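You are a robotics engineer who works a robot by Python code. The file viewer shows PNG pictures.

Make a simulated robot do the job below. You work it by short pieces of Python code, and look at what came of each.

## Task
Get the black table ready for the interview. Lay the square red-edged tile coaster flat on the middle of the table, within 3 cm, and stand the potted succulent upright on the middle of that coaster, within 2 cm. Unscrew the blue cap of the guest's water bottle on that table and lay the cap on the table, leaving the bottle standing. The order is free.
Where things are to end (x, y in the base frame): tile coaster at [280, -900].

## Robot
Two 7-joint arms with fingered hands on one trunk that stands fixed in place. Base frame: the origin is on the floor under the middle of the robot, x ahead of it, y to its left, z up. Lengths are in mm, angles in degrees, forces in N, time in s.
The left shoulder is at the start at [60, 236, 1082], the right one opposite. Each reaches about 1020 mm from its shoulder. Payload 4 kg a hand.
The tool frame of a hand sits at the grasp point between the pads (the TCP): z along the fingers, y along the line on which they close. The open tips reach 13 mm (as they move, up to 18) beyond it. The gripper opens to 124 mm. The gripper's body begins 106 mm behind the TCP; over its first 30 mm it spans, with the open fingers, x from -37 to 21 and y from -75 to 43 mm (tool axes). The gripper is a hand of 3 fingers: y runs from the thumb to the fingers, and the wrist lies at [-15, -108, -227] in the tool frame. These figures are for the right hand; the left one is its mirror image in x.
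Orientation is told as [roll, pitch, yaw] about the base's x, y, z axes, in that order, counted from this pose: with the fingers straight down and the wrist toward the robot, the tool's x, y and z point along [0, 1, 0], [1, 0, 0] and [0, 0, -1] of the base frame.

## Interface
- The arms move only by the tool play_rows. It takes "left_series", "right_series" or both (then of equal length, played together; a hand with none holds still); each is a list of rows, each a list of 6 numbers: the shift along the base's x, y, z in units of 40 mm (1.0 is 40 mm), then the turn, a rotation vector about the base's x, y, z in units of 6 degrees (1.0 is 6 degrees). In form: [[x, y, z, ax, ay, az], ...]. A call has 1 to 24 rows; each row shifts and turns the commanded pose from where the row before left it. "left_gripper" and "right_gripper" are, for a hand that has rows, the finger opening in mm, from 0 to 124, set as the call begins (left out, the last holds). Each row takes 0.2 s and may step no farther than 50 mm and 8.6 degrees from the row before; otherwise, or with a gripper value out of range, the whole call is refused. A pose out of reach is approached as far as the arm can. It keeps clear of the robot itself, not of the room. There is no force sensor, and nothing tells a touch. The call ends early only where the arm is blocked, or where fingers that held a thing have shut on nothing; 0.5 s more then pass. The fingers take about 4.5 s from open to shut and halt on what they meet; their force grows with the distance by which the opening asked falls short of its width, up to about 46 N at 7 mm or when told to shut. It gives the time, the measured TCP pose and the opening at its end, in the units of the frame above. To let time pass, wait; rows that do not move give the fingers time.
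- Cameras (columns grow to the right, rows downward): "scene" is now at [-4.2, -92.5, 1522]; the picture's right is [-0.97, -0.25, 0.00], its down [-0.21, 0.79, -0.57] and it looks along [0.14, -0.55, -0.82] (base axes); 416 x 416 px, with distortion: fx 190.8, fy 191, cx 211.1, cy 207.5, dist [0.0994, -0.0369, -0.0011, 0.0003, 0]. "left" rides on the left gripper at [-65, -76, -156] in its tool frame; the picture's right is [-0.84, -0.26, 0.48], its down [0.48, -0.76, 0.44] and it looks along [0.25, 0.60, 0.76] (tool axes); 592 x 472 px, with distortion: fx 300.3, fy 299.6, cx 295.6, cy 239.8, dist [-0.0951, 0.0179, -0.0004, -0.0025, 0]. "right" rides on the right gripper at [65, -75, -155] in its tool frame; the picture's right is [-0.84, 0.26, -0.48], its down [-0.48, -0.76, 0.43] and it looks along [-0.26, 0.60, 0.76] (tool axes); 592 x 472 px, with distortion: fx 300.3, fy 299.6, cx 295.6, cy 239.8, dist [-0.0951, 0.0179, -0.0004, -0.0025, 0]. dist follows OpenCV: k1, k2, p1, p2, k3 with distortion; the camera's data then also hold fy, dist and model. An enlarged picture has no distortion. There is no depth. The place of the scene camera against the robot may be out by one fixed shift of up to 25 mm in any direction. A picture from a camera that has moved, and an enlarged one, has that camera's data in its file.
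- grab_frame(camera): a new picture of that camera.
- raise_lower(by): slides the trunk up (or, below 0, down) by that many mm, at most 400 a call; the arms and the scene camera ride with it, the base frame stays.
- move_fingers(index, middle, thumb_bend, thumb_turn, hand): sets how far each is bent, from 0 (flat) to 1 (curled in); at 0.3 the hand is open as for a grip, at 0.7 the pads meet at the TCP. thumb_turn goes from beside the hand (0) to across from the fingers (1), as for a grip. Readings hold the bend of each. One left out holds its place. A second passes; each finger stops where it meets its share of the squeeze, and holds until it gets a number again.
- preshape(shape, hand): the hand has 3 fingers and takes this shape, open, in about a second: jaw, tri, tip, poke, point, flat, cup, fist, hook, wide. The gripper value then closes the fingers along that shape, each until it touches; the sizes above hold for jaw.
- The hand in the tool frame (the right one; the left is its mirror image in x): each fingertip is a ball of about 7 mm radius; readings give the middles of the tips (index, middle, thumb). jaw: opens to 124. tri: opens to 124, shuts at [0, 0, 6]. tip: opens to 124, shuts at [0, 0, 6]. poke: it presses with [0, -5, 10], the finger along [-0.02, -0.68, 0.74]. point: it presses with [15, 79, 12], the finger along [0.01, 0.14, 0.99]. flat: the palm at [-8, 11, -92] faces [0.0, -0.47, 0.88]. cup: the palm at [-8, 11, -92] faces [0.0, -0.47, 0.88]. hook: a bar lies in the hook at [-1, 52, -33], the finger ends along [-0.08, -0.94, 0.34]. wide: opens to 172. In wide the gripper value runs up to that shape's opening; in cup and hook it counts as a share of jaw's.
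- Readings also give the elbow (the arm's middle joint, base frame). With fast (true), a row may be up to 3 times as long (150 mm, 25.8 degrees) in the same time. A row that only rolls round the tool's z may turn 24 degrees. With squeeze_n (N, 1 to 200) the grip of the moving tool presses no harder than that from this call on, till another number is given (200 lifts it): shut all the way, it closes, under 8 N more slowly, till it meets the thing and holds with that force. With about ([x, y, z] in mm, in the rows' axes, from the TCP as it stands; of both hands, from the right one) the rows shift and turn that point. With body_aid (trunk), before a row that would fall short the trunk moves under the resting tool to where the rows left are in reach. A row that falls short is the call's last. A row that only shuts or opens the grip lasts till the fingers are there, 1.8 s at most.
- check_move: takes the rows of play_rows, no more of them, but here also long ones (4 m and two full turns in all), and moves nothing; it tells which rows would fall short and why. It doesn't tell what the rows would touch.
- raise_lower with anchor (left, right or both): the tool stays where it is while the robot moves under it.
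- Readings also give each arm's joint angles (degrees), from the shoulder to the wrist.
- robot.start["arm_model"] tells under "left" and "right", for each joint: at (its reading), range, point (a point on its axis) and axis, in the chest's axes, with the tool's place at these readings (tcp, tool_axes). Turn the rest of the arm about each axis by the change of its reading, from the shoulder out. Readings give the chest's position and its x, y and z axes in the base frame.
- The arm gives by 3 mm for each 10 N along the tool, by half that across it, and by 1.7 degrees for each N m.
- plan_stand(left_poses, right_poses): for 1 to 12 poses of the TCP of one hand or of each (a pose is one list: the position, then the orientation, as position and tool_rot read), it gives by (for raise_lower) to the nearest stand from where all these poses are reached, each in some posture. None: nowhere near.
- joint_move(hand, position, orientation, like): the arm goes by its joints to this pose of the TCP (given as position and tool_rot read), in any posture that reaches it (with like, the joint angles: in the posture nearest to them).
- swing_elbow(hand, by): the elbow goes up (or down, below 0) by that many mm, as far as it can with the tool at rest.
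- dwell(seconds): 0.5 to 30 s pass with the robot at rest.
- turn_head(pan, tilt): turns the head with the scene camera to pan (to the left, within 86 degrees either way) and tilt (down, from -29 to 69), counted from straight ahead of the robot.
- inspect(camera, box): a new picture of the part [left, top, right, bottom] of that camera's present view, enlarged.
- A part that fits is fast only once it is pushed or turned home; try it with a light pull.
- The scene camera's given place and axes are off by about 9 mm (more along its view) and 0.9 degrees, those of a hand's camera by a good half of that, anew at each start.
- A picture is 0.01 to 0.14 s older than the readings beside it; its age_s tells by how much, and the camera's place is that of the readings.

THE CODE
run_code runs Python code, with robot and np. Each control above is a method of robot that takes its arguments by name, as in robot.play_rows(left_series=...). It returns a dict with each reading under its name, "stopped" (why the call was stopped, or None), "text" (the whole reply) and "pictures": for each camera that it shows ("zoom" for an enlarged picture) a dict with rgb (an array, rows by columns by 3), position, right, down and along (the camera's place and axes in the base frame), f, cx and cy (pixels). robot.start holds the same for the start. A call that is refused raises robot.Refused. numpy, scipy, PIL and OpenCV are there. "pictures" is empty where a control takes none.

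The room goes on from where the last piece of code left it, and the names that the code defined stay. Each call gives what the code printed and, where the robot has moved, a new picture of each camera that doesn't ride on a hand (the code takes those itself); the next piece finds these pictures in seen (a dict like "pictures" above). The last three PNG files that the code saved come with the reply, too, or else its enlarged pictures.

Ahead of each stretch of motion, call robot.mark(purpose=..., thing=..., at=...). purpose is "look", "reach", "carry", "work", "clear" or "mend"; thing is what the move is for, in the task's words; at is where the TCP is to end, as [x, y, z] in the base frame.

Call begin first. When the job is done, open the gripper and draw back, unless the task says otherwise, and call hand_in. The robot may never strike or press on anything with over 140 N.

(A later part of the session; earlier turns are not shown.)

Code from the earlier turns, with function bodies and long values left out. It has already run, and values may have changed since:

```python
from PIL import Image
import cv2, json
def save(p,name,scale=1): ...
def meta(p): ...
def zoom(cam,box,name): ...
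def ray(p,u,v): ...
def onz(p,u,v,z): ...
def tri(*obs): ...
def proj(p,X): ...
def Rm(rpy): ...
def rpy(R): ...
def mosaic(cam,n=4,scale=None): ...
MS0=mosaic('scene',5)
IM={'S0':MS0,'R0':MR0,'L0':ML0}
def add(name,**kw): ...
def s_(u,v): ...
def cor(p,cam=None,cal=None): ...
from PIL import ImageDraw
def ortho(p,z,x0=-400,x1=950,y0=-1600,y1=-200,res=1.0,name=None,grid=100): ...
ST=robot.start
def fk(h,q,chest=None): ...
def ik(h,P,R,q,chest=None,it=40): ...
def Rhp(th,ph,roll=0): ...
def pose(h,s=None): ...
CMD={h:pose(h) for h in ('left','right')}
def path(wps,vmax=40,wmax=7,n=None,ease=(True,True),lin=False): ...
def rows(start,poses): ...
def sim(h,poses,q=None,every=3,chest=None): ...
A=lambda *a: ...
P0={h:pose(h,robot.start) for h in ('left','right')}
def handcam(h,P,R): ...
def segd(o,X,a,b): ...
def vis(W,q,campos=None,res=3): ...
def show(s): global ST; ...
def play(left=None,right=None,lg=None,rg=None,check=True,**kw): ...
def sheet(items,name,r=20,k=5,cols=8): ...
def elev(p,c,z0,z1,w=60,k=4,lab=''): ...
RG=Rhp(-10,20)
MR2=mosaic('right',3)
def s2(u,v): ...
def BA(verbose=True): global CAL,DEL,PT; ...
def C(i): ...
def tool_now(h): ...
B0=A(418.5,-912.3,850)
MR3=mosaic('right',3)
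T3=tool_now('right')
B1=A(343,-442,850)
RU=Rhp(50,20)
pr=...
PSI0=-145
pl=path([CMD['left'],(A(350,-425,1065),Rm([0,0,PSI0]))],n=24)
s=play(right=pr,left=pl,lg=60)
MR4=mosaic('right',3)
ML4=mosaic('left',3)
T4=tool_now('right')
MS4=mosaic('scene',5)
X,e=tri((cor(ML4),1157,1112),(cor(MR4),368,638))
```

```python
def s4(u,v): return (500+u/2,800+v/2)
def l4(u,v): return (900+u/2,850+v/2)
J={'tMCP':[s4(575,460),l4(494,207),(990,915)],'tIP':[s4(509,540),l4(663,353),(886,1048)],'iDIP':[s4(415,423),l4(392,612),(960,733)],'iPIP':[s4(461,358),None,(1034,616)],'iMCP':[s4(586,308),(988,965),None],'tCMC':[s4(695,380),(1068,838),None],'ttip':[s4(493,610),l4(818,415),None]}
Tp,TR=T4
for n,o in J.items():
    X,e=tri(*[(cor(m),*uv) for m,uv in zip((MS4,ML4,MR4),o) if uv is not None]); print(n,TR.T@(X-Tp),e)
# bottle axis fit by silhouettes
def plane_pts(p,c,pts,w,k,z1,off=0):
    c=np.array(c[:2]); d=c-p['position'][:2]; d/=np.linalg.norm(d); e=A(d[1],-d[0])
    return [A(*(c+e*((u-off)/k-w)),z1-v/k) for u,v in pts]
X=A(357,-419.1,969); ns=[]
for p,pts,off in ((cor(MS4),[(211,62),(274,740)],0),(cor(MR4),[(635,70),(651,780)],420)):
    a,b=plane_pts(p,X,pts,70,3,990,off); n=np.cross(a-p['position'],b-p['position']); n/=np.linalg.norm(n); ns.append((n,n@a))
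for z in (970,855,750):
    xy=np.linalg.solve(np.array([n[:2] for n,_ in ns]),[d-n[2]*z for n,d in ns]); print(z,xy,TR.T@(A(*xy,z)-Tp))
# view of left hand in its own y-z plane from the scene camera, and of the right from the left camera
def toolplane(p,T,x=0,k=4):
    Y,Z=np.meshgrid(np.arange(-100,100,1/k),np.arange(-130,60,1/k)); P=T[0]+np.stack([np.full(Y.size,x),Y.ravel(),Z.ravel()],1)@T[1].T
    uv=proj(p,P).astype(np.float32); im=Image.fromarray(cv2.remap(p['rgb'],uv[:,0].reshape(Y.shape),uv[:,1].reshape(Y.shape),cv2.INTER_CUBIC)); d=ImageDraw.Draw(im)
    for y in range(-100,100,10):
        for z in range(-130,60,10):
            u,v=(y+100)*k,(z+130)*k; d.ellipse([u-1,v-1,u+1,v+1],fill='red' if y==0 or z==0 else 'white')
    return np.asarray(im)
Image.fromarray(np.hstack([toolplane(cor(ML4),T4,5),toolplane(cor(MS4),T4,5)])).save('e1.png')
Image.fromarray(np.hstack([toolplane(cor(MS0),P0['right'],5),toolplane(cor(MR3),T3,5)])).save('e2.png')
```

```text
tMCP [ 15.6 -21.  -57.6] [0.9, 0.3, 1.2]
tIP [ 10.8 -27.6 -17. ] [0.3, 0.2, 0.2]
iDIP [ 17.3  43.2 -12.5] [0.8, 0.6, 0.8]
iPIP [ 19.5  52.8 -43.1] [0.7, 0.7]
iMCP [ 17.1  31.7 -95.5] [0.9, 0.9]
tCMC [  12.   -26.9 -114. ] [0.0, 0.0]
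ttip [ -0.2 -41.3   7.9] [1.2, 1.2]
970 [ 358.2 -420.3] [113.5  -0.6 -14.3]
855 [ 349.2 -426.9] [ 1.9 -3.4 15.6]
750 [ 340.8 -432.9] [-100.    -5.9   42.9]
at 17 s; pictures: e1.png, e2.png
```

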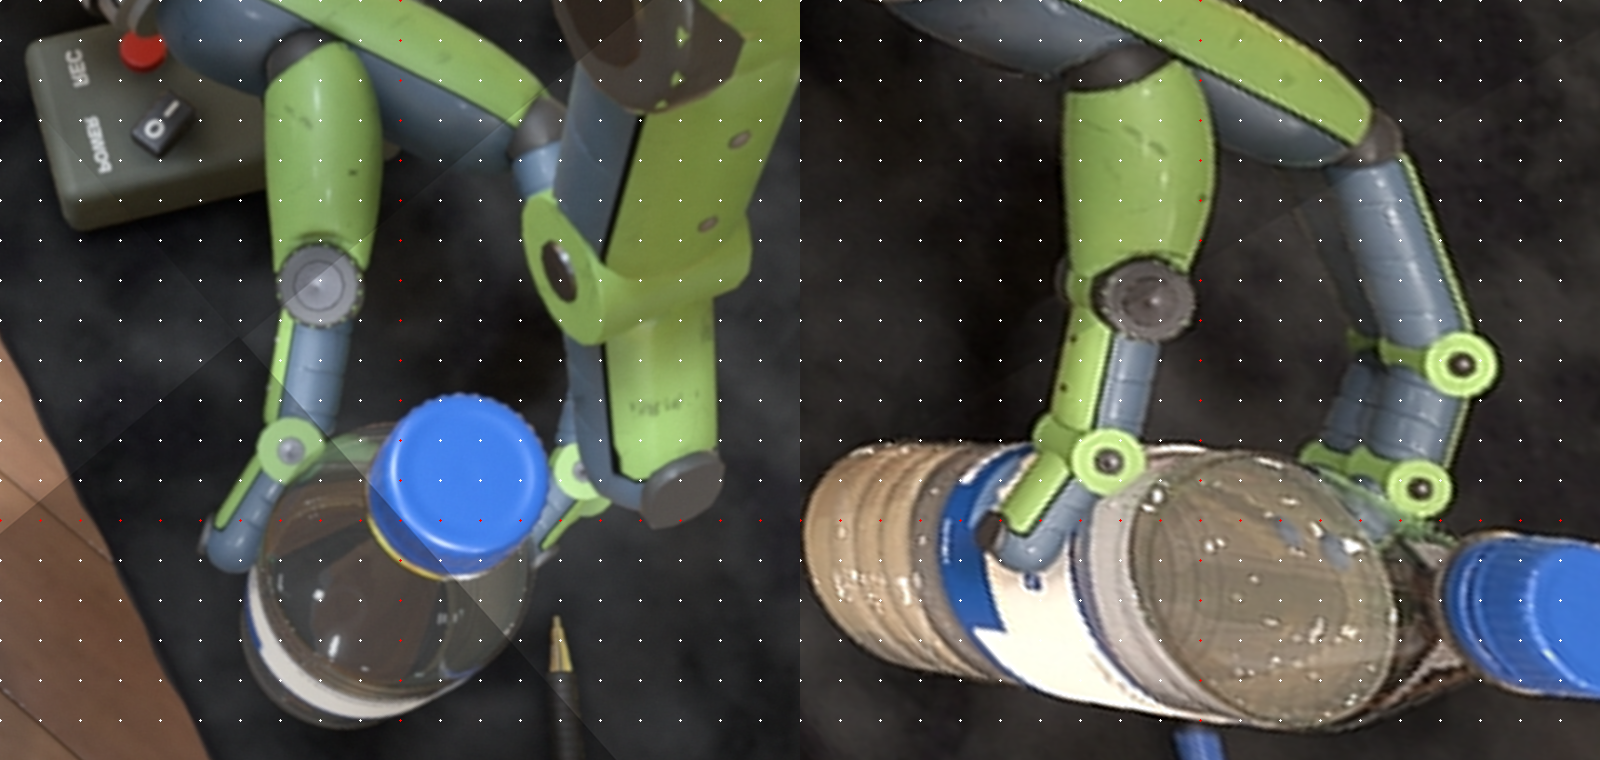

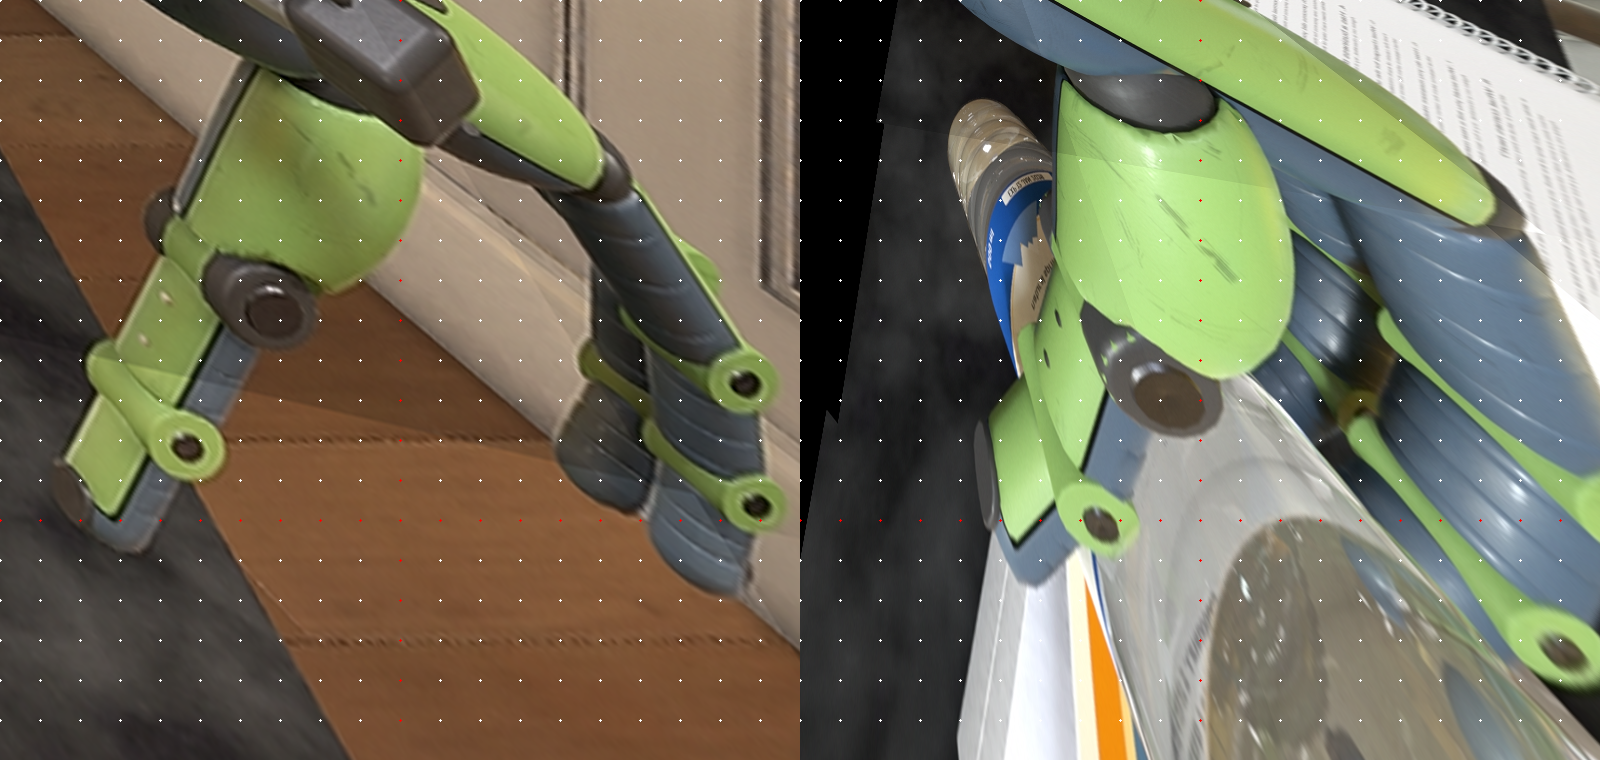

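```python
piv=A(362.6,-417,748); R15=Rhp(50,15); D=R15@RU.T
P=piv+D@(CMD['right'][0]-piv)+A(0,0,-2); print(P)
robot.mark(purpose='mend',thing="guest's water bottle",at=P.tolist())
s=play(right=path([CMD['right'],(P,R15)],n=5))
print(s['right_fingertips'],s['right_bend'])
a=robot.grab_frame(camera='right')['pictures']['right']; b=robot.inspect(camera='scene',box=[115,180,185,250])['pictures']['zoom']
Image.fromarray(np.hstack([elev(cor(m,c),(341,-433),680,990,w=70,k=3) for m,c in ((b,'scene'),(a,'right'))])).save('e1.png')
```

```text
[ 337.  -449.1  850.8]
t 18.1 stopped None chest [0.3, -2.0, 1080.1]
left [ 348.8 -423.8 1065.9] [-0.4, 0.1, -145.1] dP [-1.2  1.2  0.9] dR [ 0.4  0.1 -0.1] open 59.3 q [-43.9, 79.1, 53.4, 39.3, -24.3, 83.2, -69.5] elb [322.8, -26.5, 1230.0]
right [ 335.9 -449.2  855.2] [74.8, 0.0, -40.0] dP [-1.1 -0.1  4.4] dR [-0.2  0.1  0. ] open 54.8 q [-35.8, -83.9, -104.2, 135.6, -12.1, 15.2, -27.6] elb [-239.5, -495.3, 1025.2]
[[9.1, 31.3, 4.8], [-8.8, 30.6, 5.8], [1.5, -41.2, 7.4]] [0.54, 0.55, 0.48, 0.99]
at 18 s; pictures: scene, e1.png
```

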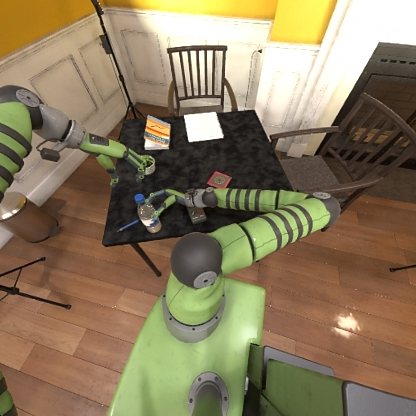

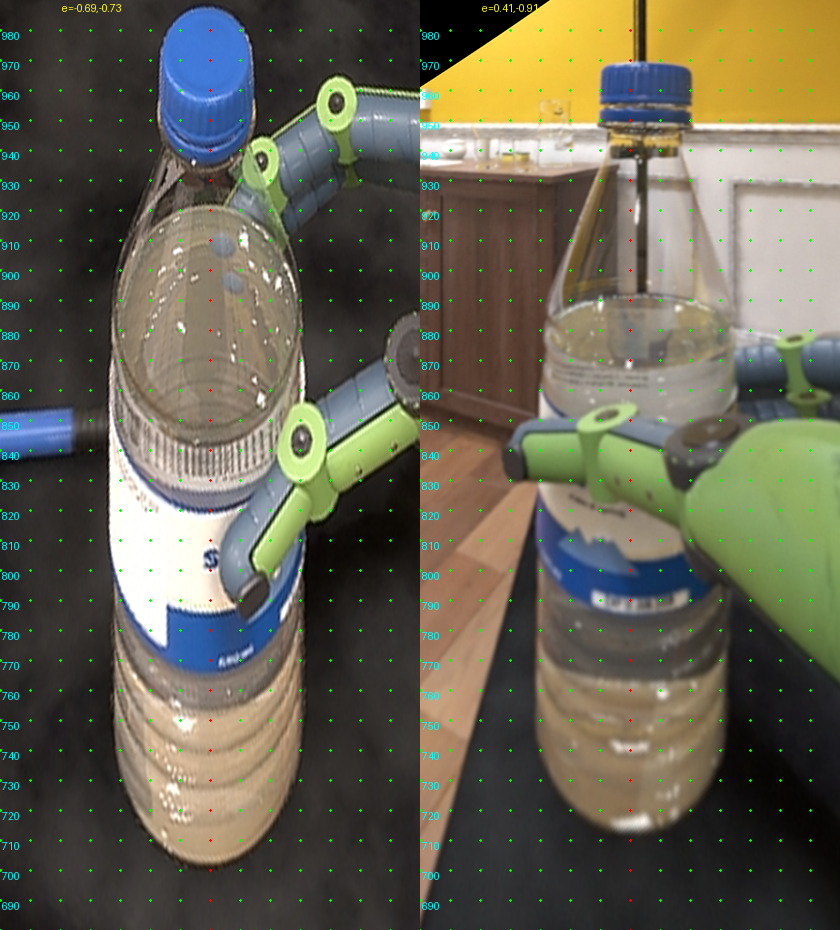

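```python
RH=Rhp(55,15); BX=A(341.7,-432.6)
P=A(*BX,850)-RH@A(0,2.5,-25); print(P)
robot.mark(purpose='mend',thing="guest's water bottle",at=P.tolist())
s=play(right=[CMD['right']]*8+path([CMD['right'],(P,RH)],n=6),rg=118)
print(s['right_fingertips'],s['right_bend'])
T5=tool_now('right'); print(T5[0],rpy(T5[1]))
a=robot.inspect(camera='left',box=[250,220,460,400])['pictures']['zoom']; b=robot.inspect(camera='scene',box=[115,170,195,250])['pictures']['zoom']
Image.fromarray(np.hstack([toolplane(cor(a,'left'),T5,5),toolplane(cor(b,'scene'),T5,5)])).save('e2.png')
a2=robot.inspect(camera='right',box=[60,60,500,460])['pictures']['zoom']
Image.fromarray(np.hstack([elev(cor(m,c),BX,680,990,w=70,k=3) for m,c in ((b,'scene'),(a2,'right'))])).save('e1.png')
```

```text
[ 353.5 -411.4  843.5]
t 22.6 stopped None chest [0.5, -2.1, 1080.1]
left [ 349.  -423.9 1066. ] [-0.4, 0.1, -145.1] dP [-1.   1.1  1. ] dR [ 0.4  0.1 -0.1] open 59.3 q [-43.9, 79.1, 53.4, 39.3, -24.3, 83.2, -69.5] elb [322.8, -26.5, 1230.0]
right [ 351.2 -412.   846.8] [74.9, -0.1, -35.1] dP [-2.3 -0.6  3.3] dR [-0.1 -0.  -0.1] open 115.2 q [-40.4, -83.7, -107.0, 136.6, -13.6, 13.9, -28.2] elb [-218.5, -515.8, 1014.1]
[[7.6, 66.0, 4.9], [-9.4, 65.9, 3.9], [0.7, -66.9, 2.7]] [0.32, 0.32, 0.33, 0.98]
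[ 352.9 -410.8  846.8] [ 74.9  -0.  -35.1]
at 23 s; pictures: scene, e2.png, e1.png
```

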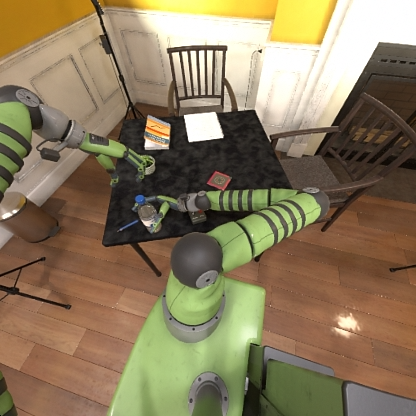

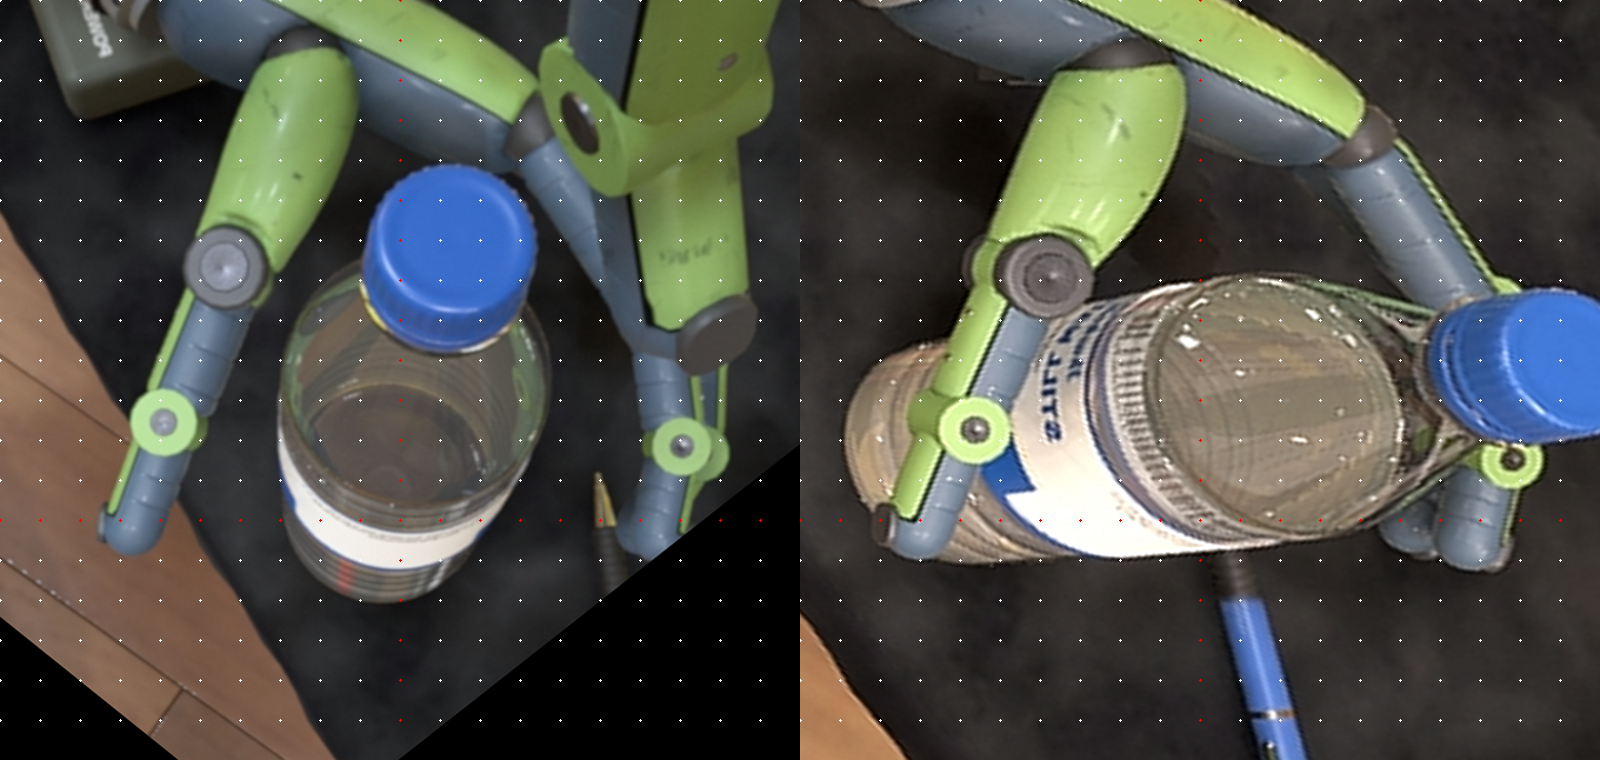

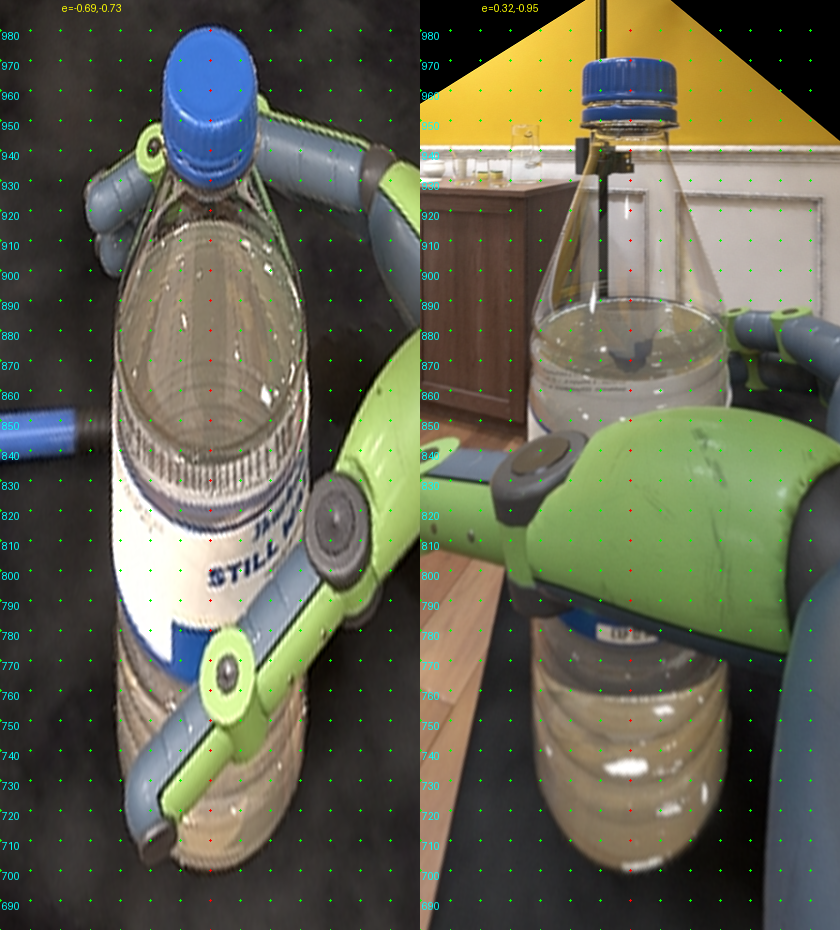

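```python
P=A(*BX,850)-RH@A(0,6.5,-26)
robot.mark(purpose='reach',thing="guest's water bottle",at=P.tolist())
pp=path([CMD['right'],(P,RH)],n=3)
s=play(right=pp+[pp[-1]]*11,rg=0,squeeze_n=32)
print(s['right_fingertips'],s['right_bend'])
def look_bottle(c=None):
    c=BX if c is None else c
    T=tool_now('right'); print('R',T[0],rpy(T[1]))
    a=robot.inspect(camera='left',box=[250,220,460,400])['pictures']['zoom']; b=robot.inspect(camera='scene',box=[115,170,195,250])['pictures']['zoom']
    Image.fromarray(np.hstack([toolplane(cor(a,'left'),T,5),toolplane(cor(b,'scene'),T,5)])).save('e2.png')
    a2=robot.inspect(camera='right',box=[60,60,500,460])['pictures']['zoom']
    Image.fromarray(np.hstack([elev(cor(m,cm),c,680,1010,w=70,k=3) for m,cm in ((b,'scene'),(a2,'right'))])).save('e1.png')
    return a,b,a2
a,b,a2=look_bottle()
ortho(cor(a,'left'),968.5,x0=300,x1=385,y0=-475,y1=-390,res=0.125,name='o1.png',grid=10)
```

```text
t 26.0 stopped None chest [0.4, -1.8, 1080.1]
left [ 348.9 -423.8 1066. ] [-0.4, 0.1, -145.1] dP [-1.1  1.2  1. ] dR [ 0.4  0.1 -0.1] open 59.3 q [-44.0, 79.1, 53.4, 39.2, -24.3, 83.3, -69.5] elb [322.8, -26.5, 1230.0]
right [ 348.6 -408.2  846.7] [74.9, -0.1, -35.0] dP [-2.2  0.1  3.4] dR [-0.1 -0.  -0. ] open 68.4 q [-39.9, -83.7, -107.3, 137.2, -13.7, 13.9, -28.4] elb [-220.3, -512.3, 1015.7]
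[[6.6, 27.0, 4.0], [-9.5, 29.9, 4.4], [-0.1, -38.9, 8.4]] [0.58, 0.55, 0.4, 1.0]
R [ 349.6 -406.5  847.1] [ 74.9   0.1 -34.9]
at 26 s; pictures: scene, e2.png, e1.png, o1.png
```

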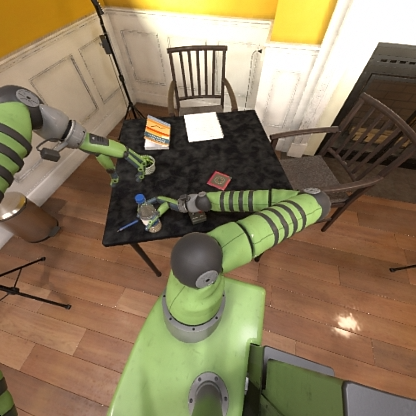

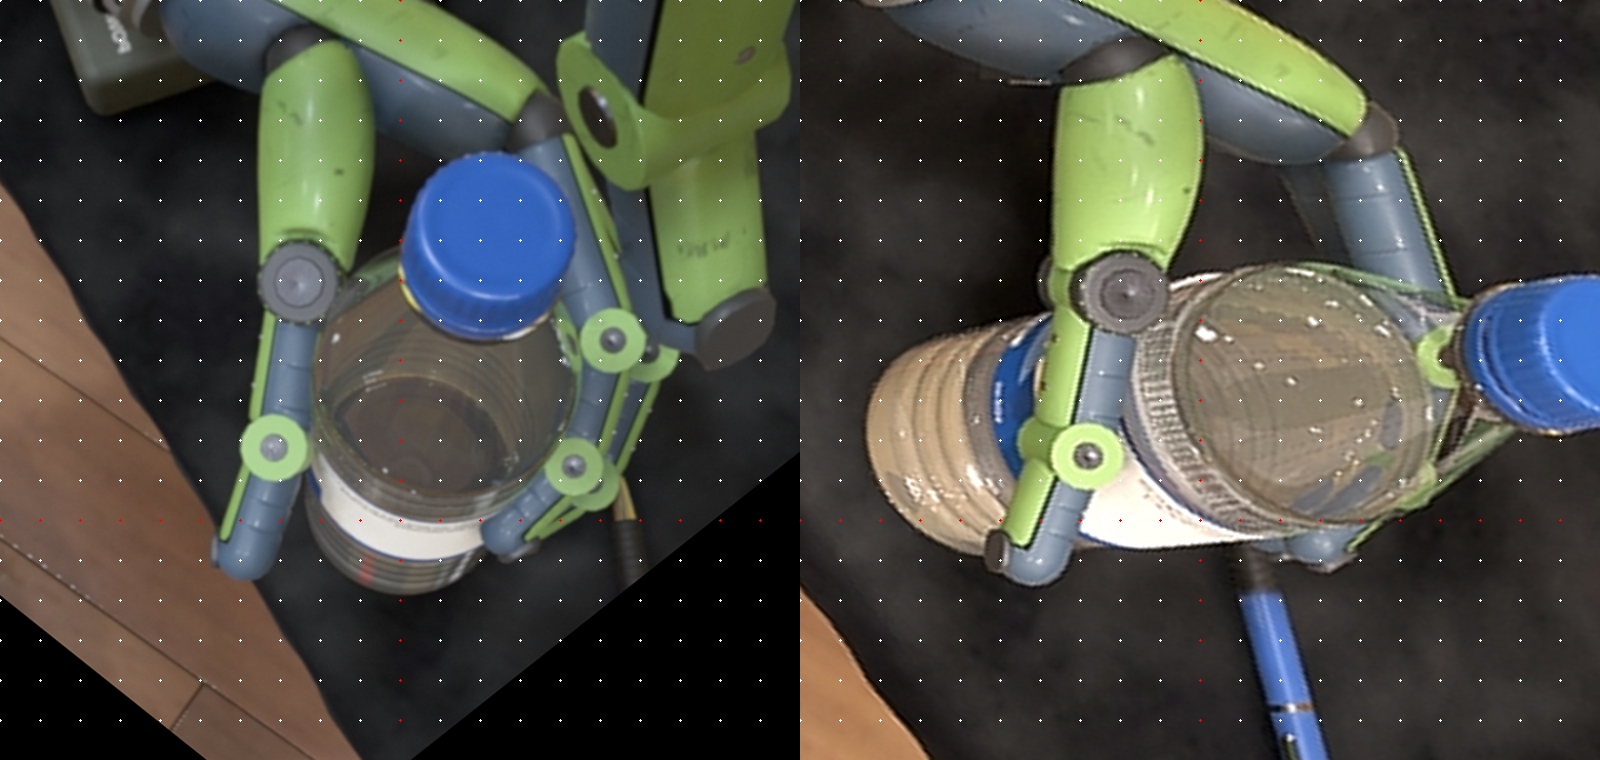

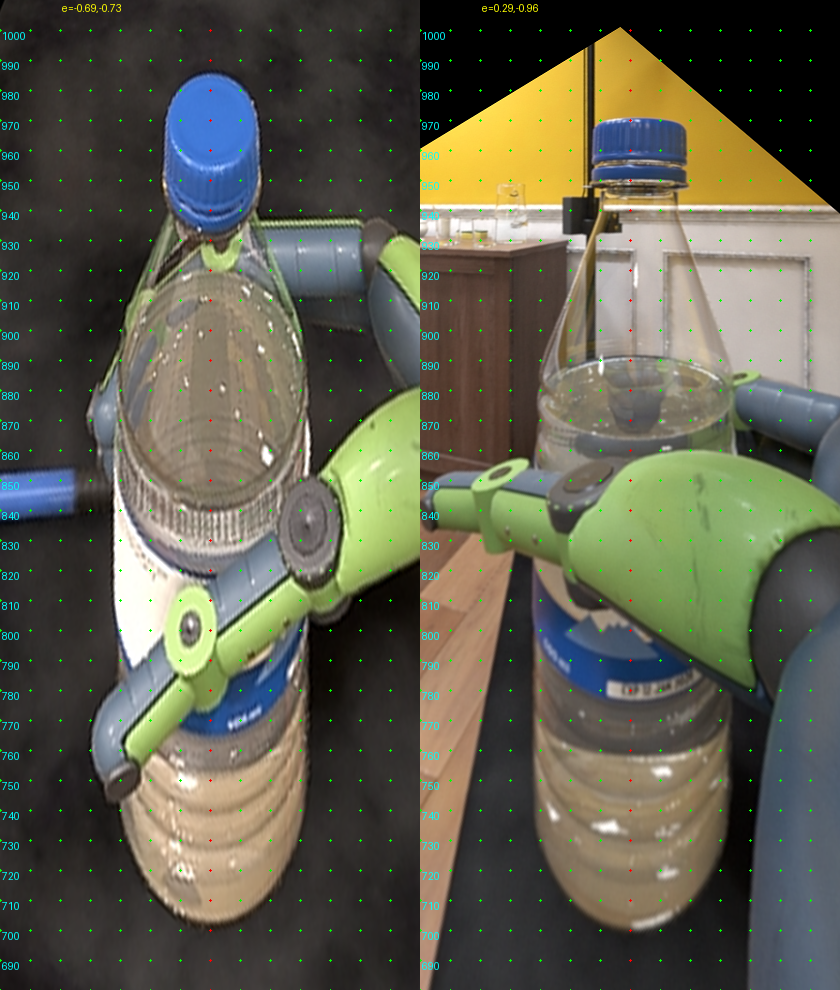

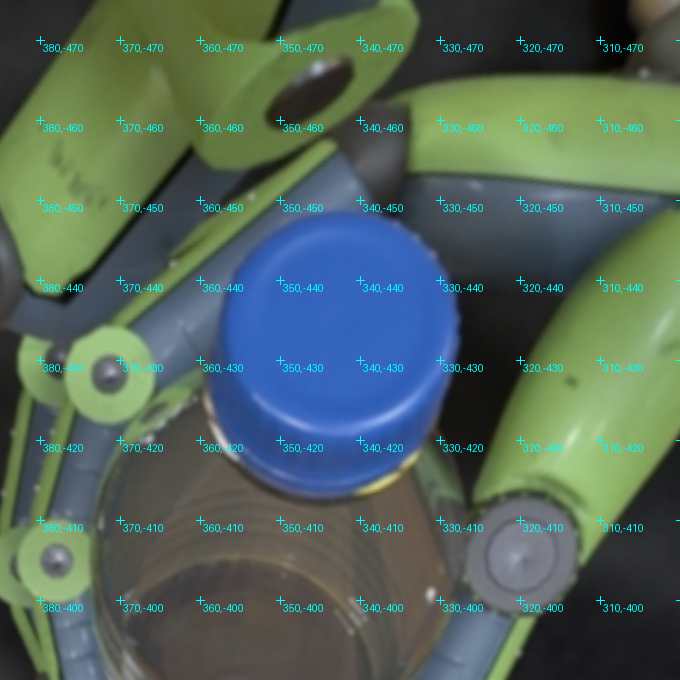

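```python
CP=A(342.7,-435,968.3); PSI0=-150
Rz=lambda a: Rm([0,0,a])
print(robot.check_move(left_series=rows(CMD['left'],[(CP,Rz(a)) for a in (-150,-100,-50,0,15,30,40)]))['text'])
robot.mark(purpose='reach',thing="blue cap",at=CP.tolist())
s=play(left=path([CMD['left'],(CP+A(0.5,0.5,30),Rz(PSI0)),(CP,Rz(PSI0))],vmax=18),lg=50)
print(s['left_fingertips'],s['right_fingertips']); print([l for l in s['text'].split('\n') if 'allow' in l])
def look_cap(c=None,name='e1.png'):
    c=CP if c is None else c
    T=tool_now('left'); print('L',T[0],rpy(T[1]))
    out=[]; Z=[]
    for cam,hw in (('right',100),('scene',32),('left',95)):
        g=robot.grab_frame(camera=cam)['pictures'][cam]; u,v=proj(cor(g,cam),c)[0]; H,W=g['rgb'].shape[:2]
        z=robot.inspect(camera=cam,box=[int(max(0,u-hw)),int(max(0,v-hw)),int(min(W,u+hw)),int(min(H,v+hw))])['pictures']['zoom']; z['cam']=cam; Z.append(z)
    out=[elev(cor(Z[0]),c,c[2]-50,c[2]+40,w=50,k=6,lab='right'),elev(cor(Z[1]),c,c[2]-50,c[2]+40,w=50,k=6,lab='scene'),np.asarray(ortho(cor(Z[2]),c[2],x0=c[0]-45,x1=c[0]+45,y0=c[1]-45,y1=c[1]+45,res=1/6,grid=20))[:540,:540]]
    Image.fromarray(np.hstack([o[:540] for o in out])).save(name); return Z
Z=look_cap()
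```

```text
every row is in reach
left fingertips at the last pose, as now bent (base frame): [[375.0, -415.0, 964.0], [364.0, -402.0, 964.0], [313.0, -457.0, 962.0]]
t 28.2 stopped None chest [0.4, -1.9, 1080.1]
left [ 342.1 -432.8  970.5] [-0.3, 0.1, -150.0] dP [-0.6  2.2  2.2] dR [0.3 0.1 0. ] open 50.5 q [-42.3, 85.2, 51.6, 43.3, -25.3, 78.0, -76.0] elb [335.7, -34.9, 1192.7]
right [ 348.5 -408.4  846.5] [74.9, 0.1, -35.1] dP [-2.3 -0.1  3.2] dR [-0.   0.1 -0.1] open 68.1 q [-39.9, -83.7, -107.3, 137.2, -13.7, 13.9, -28.4] elb [-220.7, -510.4, 1016.1]
[[-7.9, 30.2, 4.4], [8.9, 32.8, 5.0], [-0.3, -33.1, 7.3]] [[8.2, 26.5, 4.0], [-9.5, 29.9, 4.4], [-0.2, -39.0, 10.1]]
["left joints allow a turn about the tool's z of: [10.0, -190.0]"]
L [ 340.7 -434.3  968.9] [  -0.4    0.1 -150.1]
at 28 s; pictures: scene, e1.png
```

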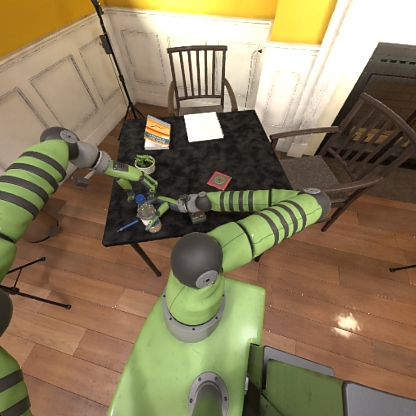

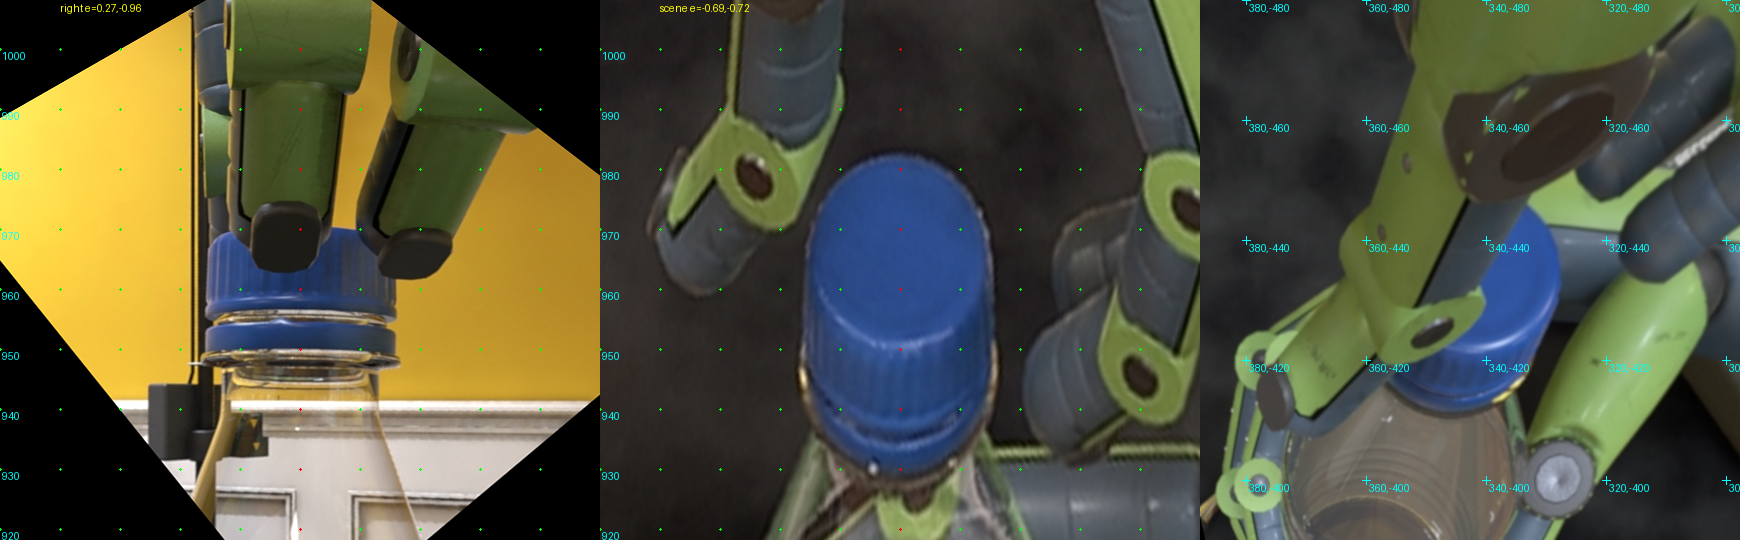

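```python
CG=CP+A(0.6,-1.8,-2.5)
robot.mark(purpose='reach',thing="blue cap",at=CG.tolist())
pp=path([CMD['left'],(CG,Rz(PSI0))],n=2)
s=play(left=pp+[pp[-1]]*6,lg=0)
print(s['left_fingertips'],s['left_bend'],s['right_fingertips'])
Z=look_cap()
```

```text
t 30.4 stopped None chest [0.3, -1.8, 1080.2]
left [ 342.5 -433.1  970.5] [-0.4, 0.1, -150.0] dP [-0.8  3.7  4.7] dR [0.4 0.1 0. ] open 21.3 q [-42.5, 85.3, 51.5, 42.9, -25.3, 78.2, -76.0] elb [332.5, -37.1, 1187.6]
right [ 349.  -411.1  847. ] [74.9, 0.3, -35.3] dP [-1.8 -2.8  3.7] dR [ 0.1  0.3 -0.3] open 66.9 q [-39.9, -83.5, -107.0, 136.8, -13.5, 14.1, -28.1] elb [-221.5, -514.1, 1016.9]
[[-8.8, 10.5, 3.6], [10.1, 22.8, 5.6], [2.6, -17.0, 8.1]] [0.69, 0.59, 0.63, 1.0] [[7.7, 27.7, 4.4], [-8.4, 30.1, 5.7], [0.0, -40.8, 7.7]]
L [ 341.  -434.7  968.8] [  -0.5    0.1 -150. ]
at 30 s; pictures: scene, e1.png
```

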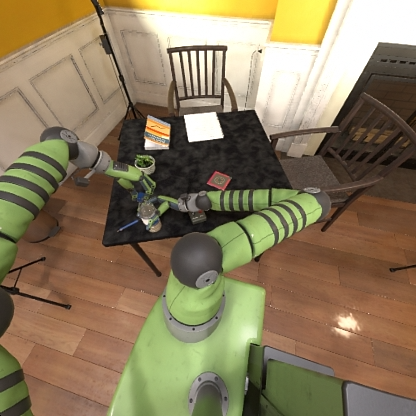

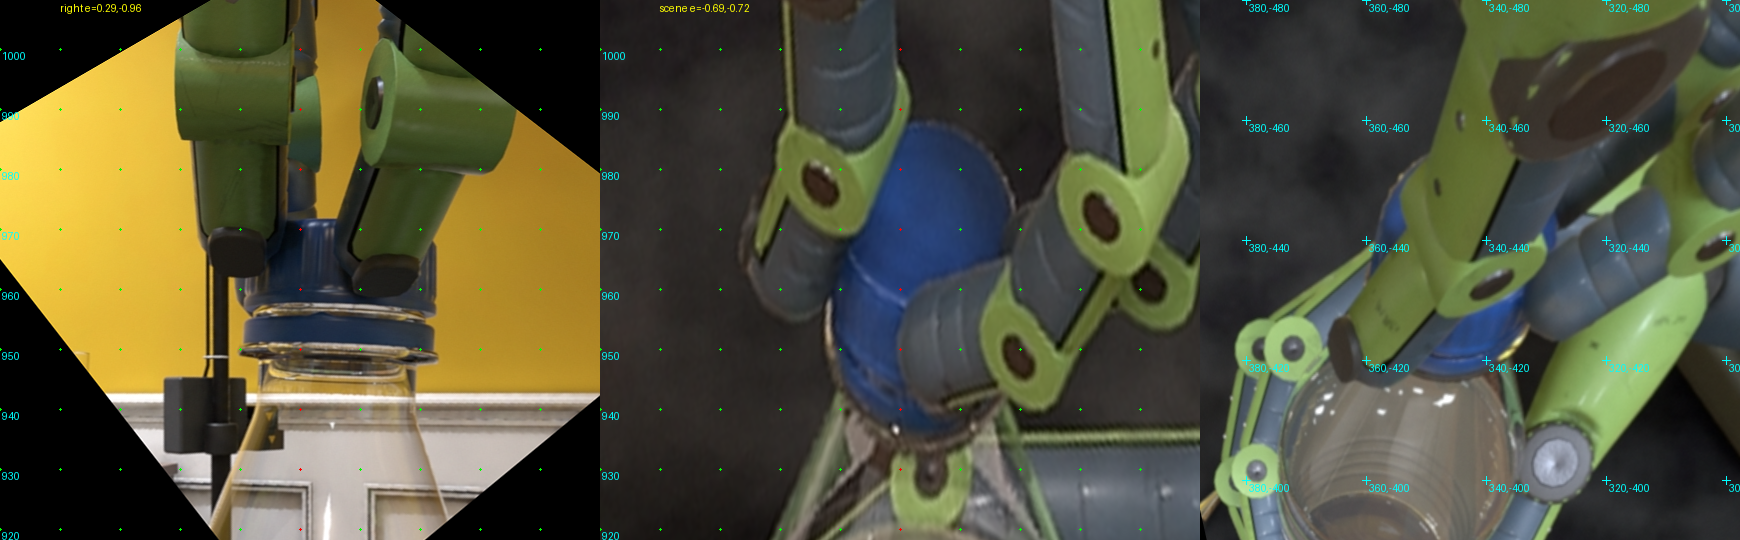

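```python
robot.mark(purpose='mend',thing="blue cap",at=CG.tolist())
s=play(left=[CMD['left']]*5,lg=42)
print(s['left_fingertips'],s['left_bend'],s['right_fingertips'])
Z=look_cap()
T=tool_now('right'); print('R',T[0],rpy(T[1]))
b=robot.inspect(camera='scene',box=[115,170,195,250])['pictures']['zoom'];a2=robot.inspect(camera='right',box=[60,60,500,460])['pictures']['zoom']
Image.fromarray(np.hstack([elev(cor(m,cm),CP,680,1010,w=70,k=3) for m,cm in ((b,'scene'),(a2,'right'))])).save('e2.png')
```

```text
t 32.3 stopped None chest [0.4, -1.9, 1080.1]
left [ 342.4 -434.   967.9] [-0.3, 0.1, -150.0] dP [-0.9  2.8  2.1] dR [0.3 0.1 0. ] open 41.1 q [-42.5, 85.5, 51.5, 42.7, -25.3, 78.0, -76.2] elb [332.7, -35.8, 1187.5]
right [ 349.2 -408.6  846.6] [74.8, -0.1, -35.0] dP [-1.6 -0.3  3.3] dR [-0.2  0.  -0. ] open 66.9 q [-39.9, -83.8, -107.2, 137.2, -13.8, 14.0, -28.4] elb [-218.7, -512.4, 1011.0]
[[-7.5, 27.9, 5.9], [9.4, 27.5, 4.5], [0.4, -28.6, 6.5]] [0.56, 0.56, 0.56, 1.0] [[7.7, 27.7, 4.4], [-9.0, 29.5, 5.9], [-0.4, -41.6, 7.7]]
L [ 341.8 -436.3  966.3] [  -0.4   -0.  -150.1]
R [ 350.1 -406.8  846.6] [ 74.9  -0.  -35. ]
at 32 s; pictures: scene, e1.png, e2.png
```

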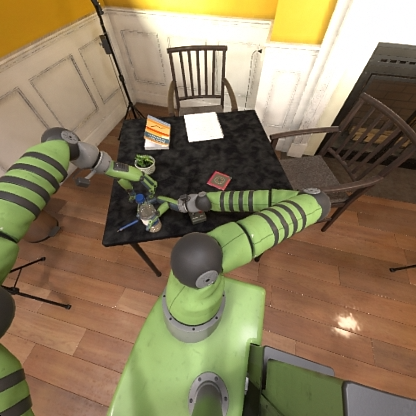

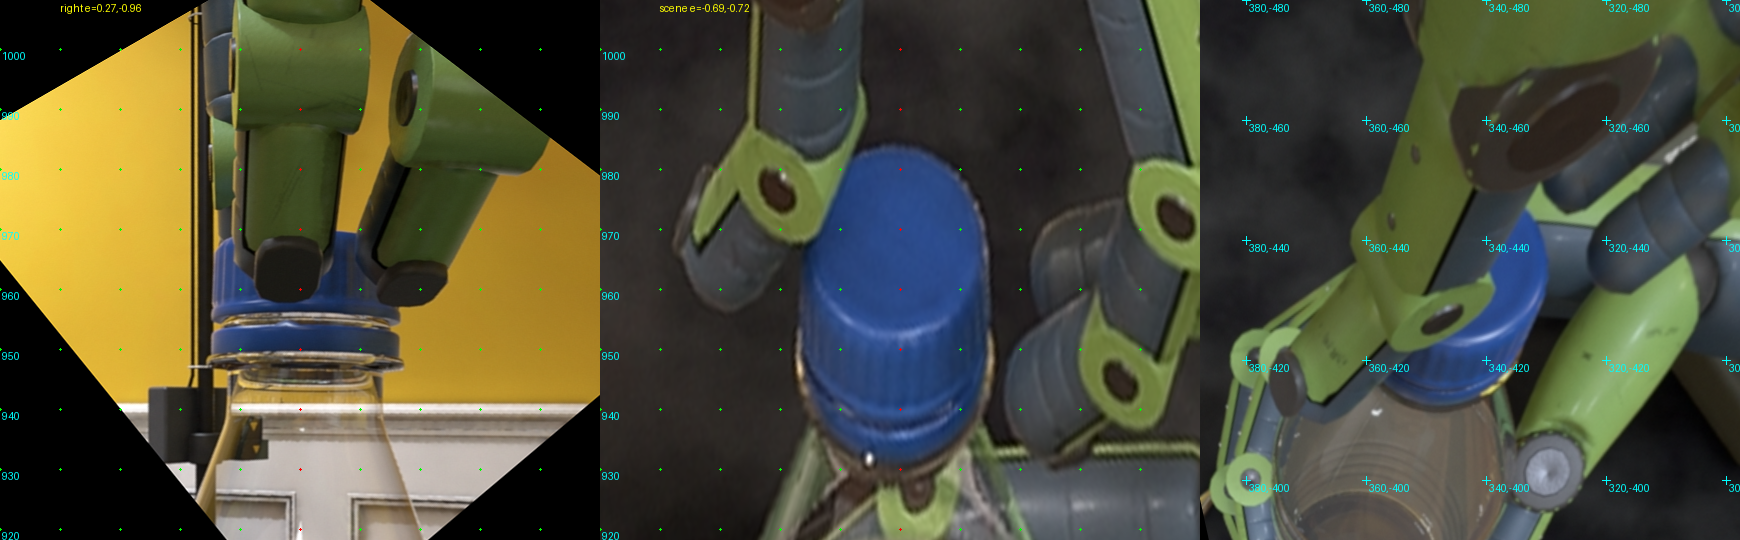

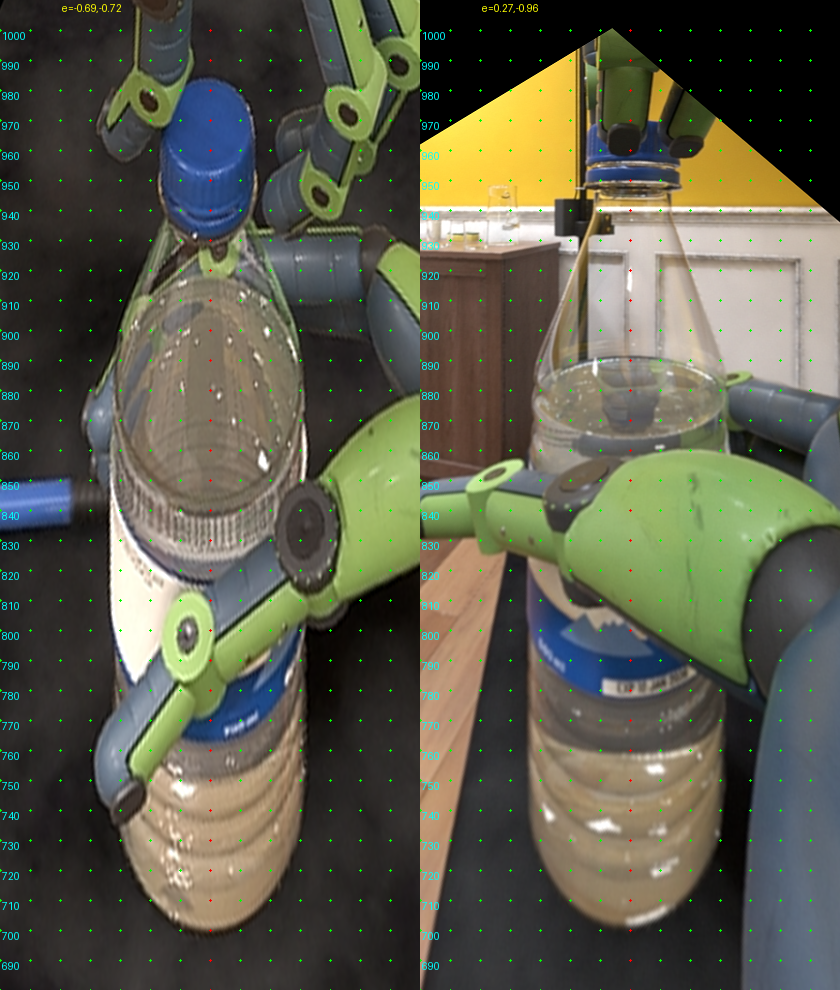

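```python
def ev(Zi,c,u,v):
    p=cor(Zi); P=plane_pts(p,c,[(u,v)],50,6,c[2]+40)[0]; return (p,*proj(p,P)[0])
TL=tool_now('left'); RL=TL[1]
pts={'captop':((305.5,236),(296,237)),'index':((286,250),(448,405)),'middle':((398,256),(472,272))}
W={}
for n,(a_,b_) in pts.items():
    X,e=tri(ev(Z[0],CP,*a_),ev(Z[1],CP,*b_)); W[n]=X; print(n,X,e,'tool',RL.T@(X-TL[0]))
th=onz(*ev(Z[1],CP,128,268),W['index'][2]-1.5); print('thumb',th,RL.T@(th-TL[0]))
print('cap rel. to finger mid',RL.T@(W['captop']-(W['index']+W['middle'])/2),'rel thumb',RL.T@(W['captop']-th))
im=Image.fromarray(np.asarray(Z[2]['rgb']).astype(np.uint8)).resize((1184,int(Z[2]['rgb'].shape[0]*1184/Z[2]['rgb'].shape[1]))); d=ImageDraw.Draw(im); kk=1184/Z[2]['rgb'].shape[1]
an=np.linspace(0,2*np.pi,40)
for z_ in (967,954):
    for u,v in proj(cor(Z[2]),np.stack([TL[0][0]+15.4*np.cos(an),TL[0][1]+15.4*np.sin(an),0*an+z_],1))*kk: d.ellipse([u-2,v-2,u+2,v+2],fill='red')
for u,v in proj(cor(Z[2]),TL[0]+np.array(ST['left_fingertips'])@RL.T)*kk: d.ellipse([u-4,v-4,u+4,v+4],fill='yellow')
im.save('z1.png')
```

```text
captop [ 343.5 -435.2  968.7] [0.6, 0.6] tool [-0.1 -2.  -2.5]
index [ 313.9 -440.8  961.3] [0.5, 0.5] tool [-10.   26.4   5.1]
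middle [ 323.2 -455.3  962.1] [0.8, 0.8] tool [ 7.2 25.6  4.2]
thumb [ 365.1 -416.5  959.8] [ -5.6 -30.1   6.5]
cap rel. to finger mid [  1.2 -28.   -7.1] rel thumb [ 5.5 28.1 -9. ]
at 32 s; pictures: z1.png
```

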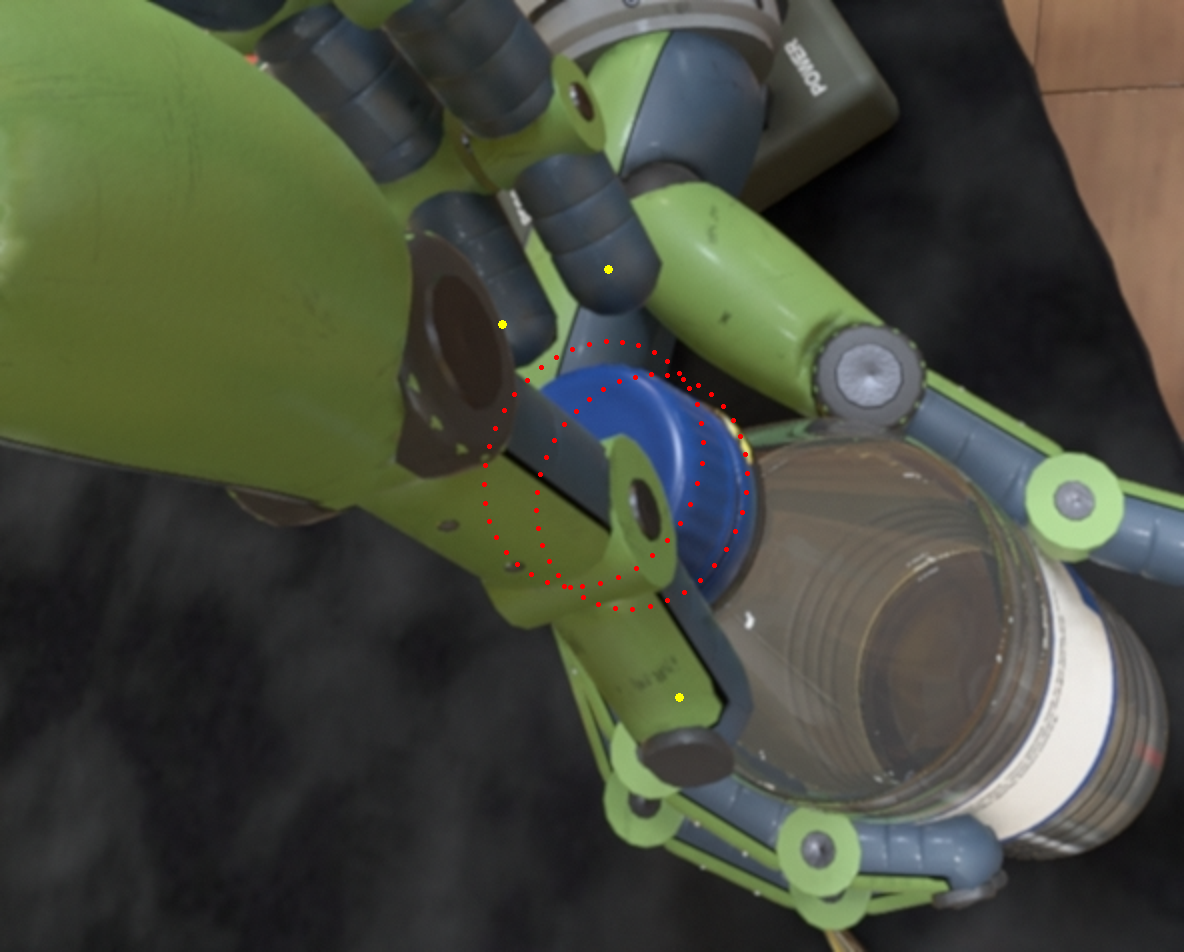

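```python
CG=CG+A(1.4,-0.8,0)
robot.mark(purpose='reach',thing="blue cap",at=CG.tolist())
s=play(left=[(CG,Rz(PSI0))]*6,lg=21)
print(s['left_fingertips'],s['left_bend'],s['right_fingertips'])
def capin(s):
    t=np.array(s['left_fingertips'])[:,:2]; c=np.linalg.solve(2*(t[1:]-t[0]),(t[1:]**2).sum(1)-(t[0]**2).sum()); return c,round(float(np.linalg.norm(t[0]-c)),1)
print(capin(s))
Z=look_cap()
```

```text
t 34.2 stopped None chest [0.3, -1.8, 1080.1]
left [ 343.  -435.4  969.4] [-0.4, 0.1, -150.1] dP [-1.7  2.2  3.6] dR [ 0.4  0.1 -0.1] open 24.5 q [-42.7, 85.6, 51.5, 42.2, -25.3, 78.5, -76.3] elb [329.6, -36.4, 1186.6]
right [ 348.7 -410.6  846.9] [75.1, 0.2, -35.1] dP [-2.1 -2.3  3.6] dR [ 0.2  0.1 -0.1] open 66.9 q [-39.9, -83.7, -107.0, 136.9, -13.6, 14.3, -28.2] elb [-219.3, -513.3, 1017.0]
[[-8.9, 15.9, 3.7], [8.7, 21.0, 5.4], [1.0, -20.4, 8.2]] [0.66, 0.6, 0.62, 1.0] [[6.9, 30.1, 5.4], [-9.0, 29.5, 5.9], [0.3, -41.4, 7.7]]
(array([5.2, 0.2]), 21.1)
L [ 342.4 -434.6  968.2] [  -0.5    0.1 -150.1]
at 34 s; pictures: scene, e1.png
```

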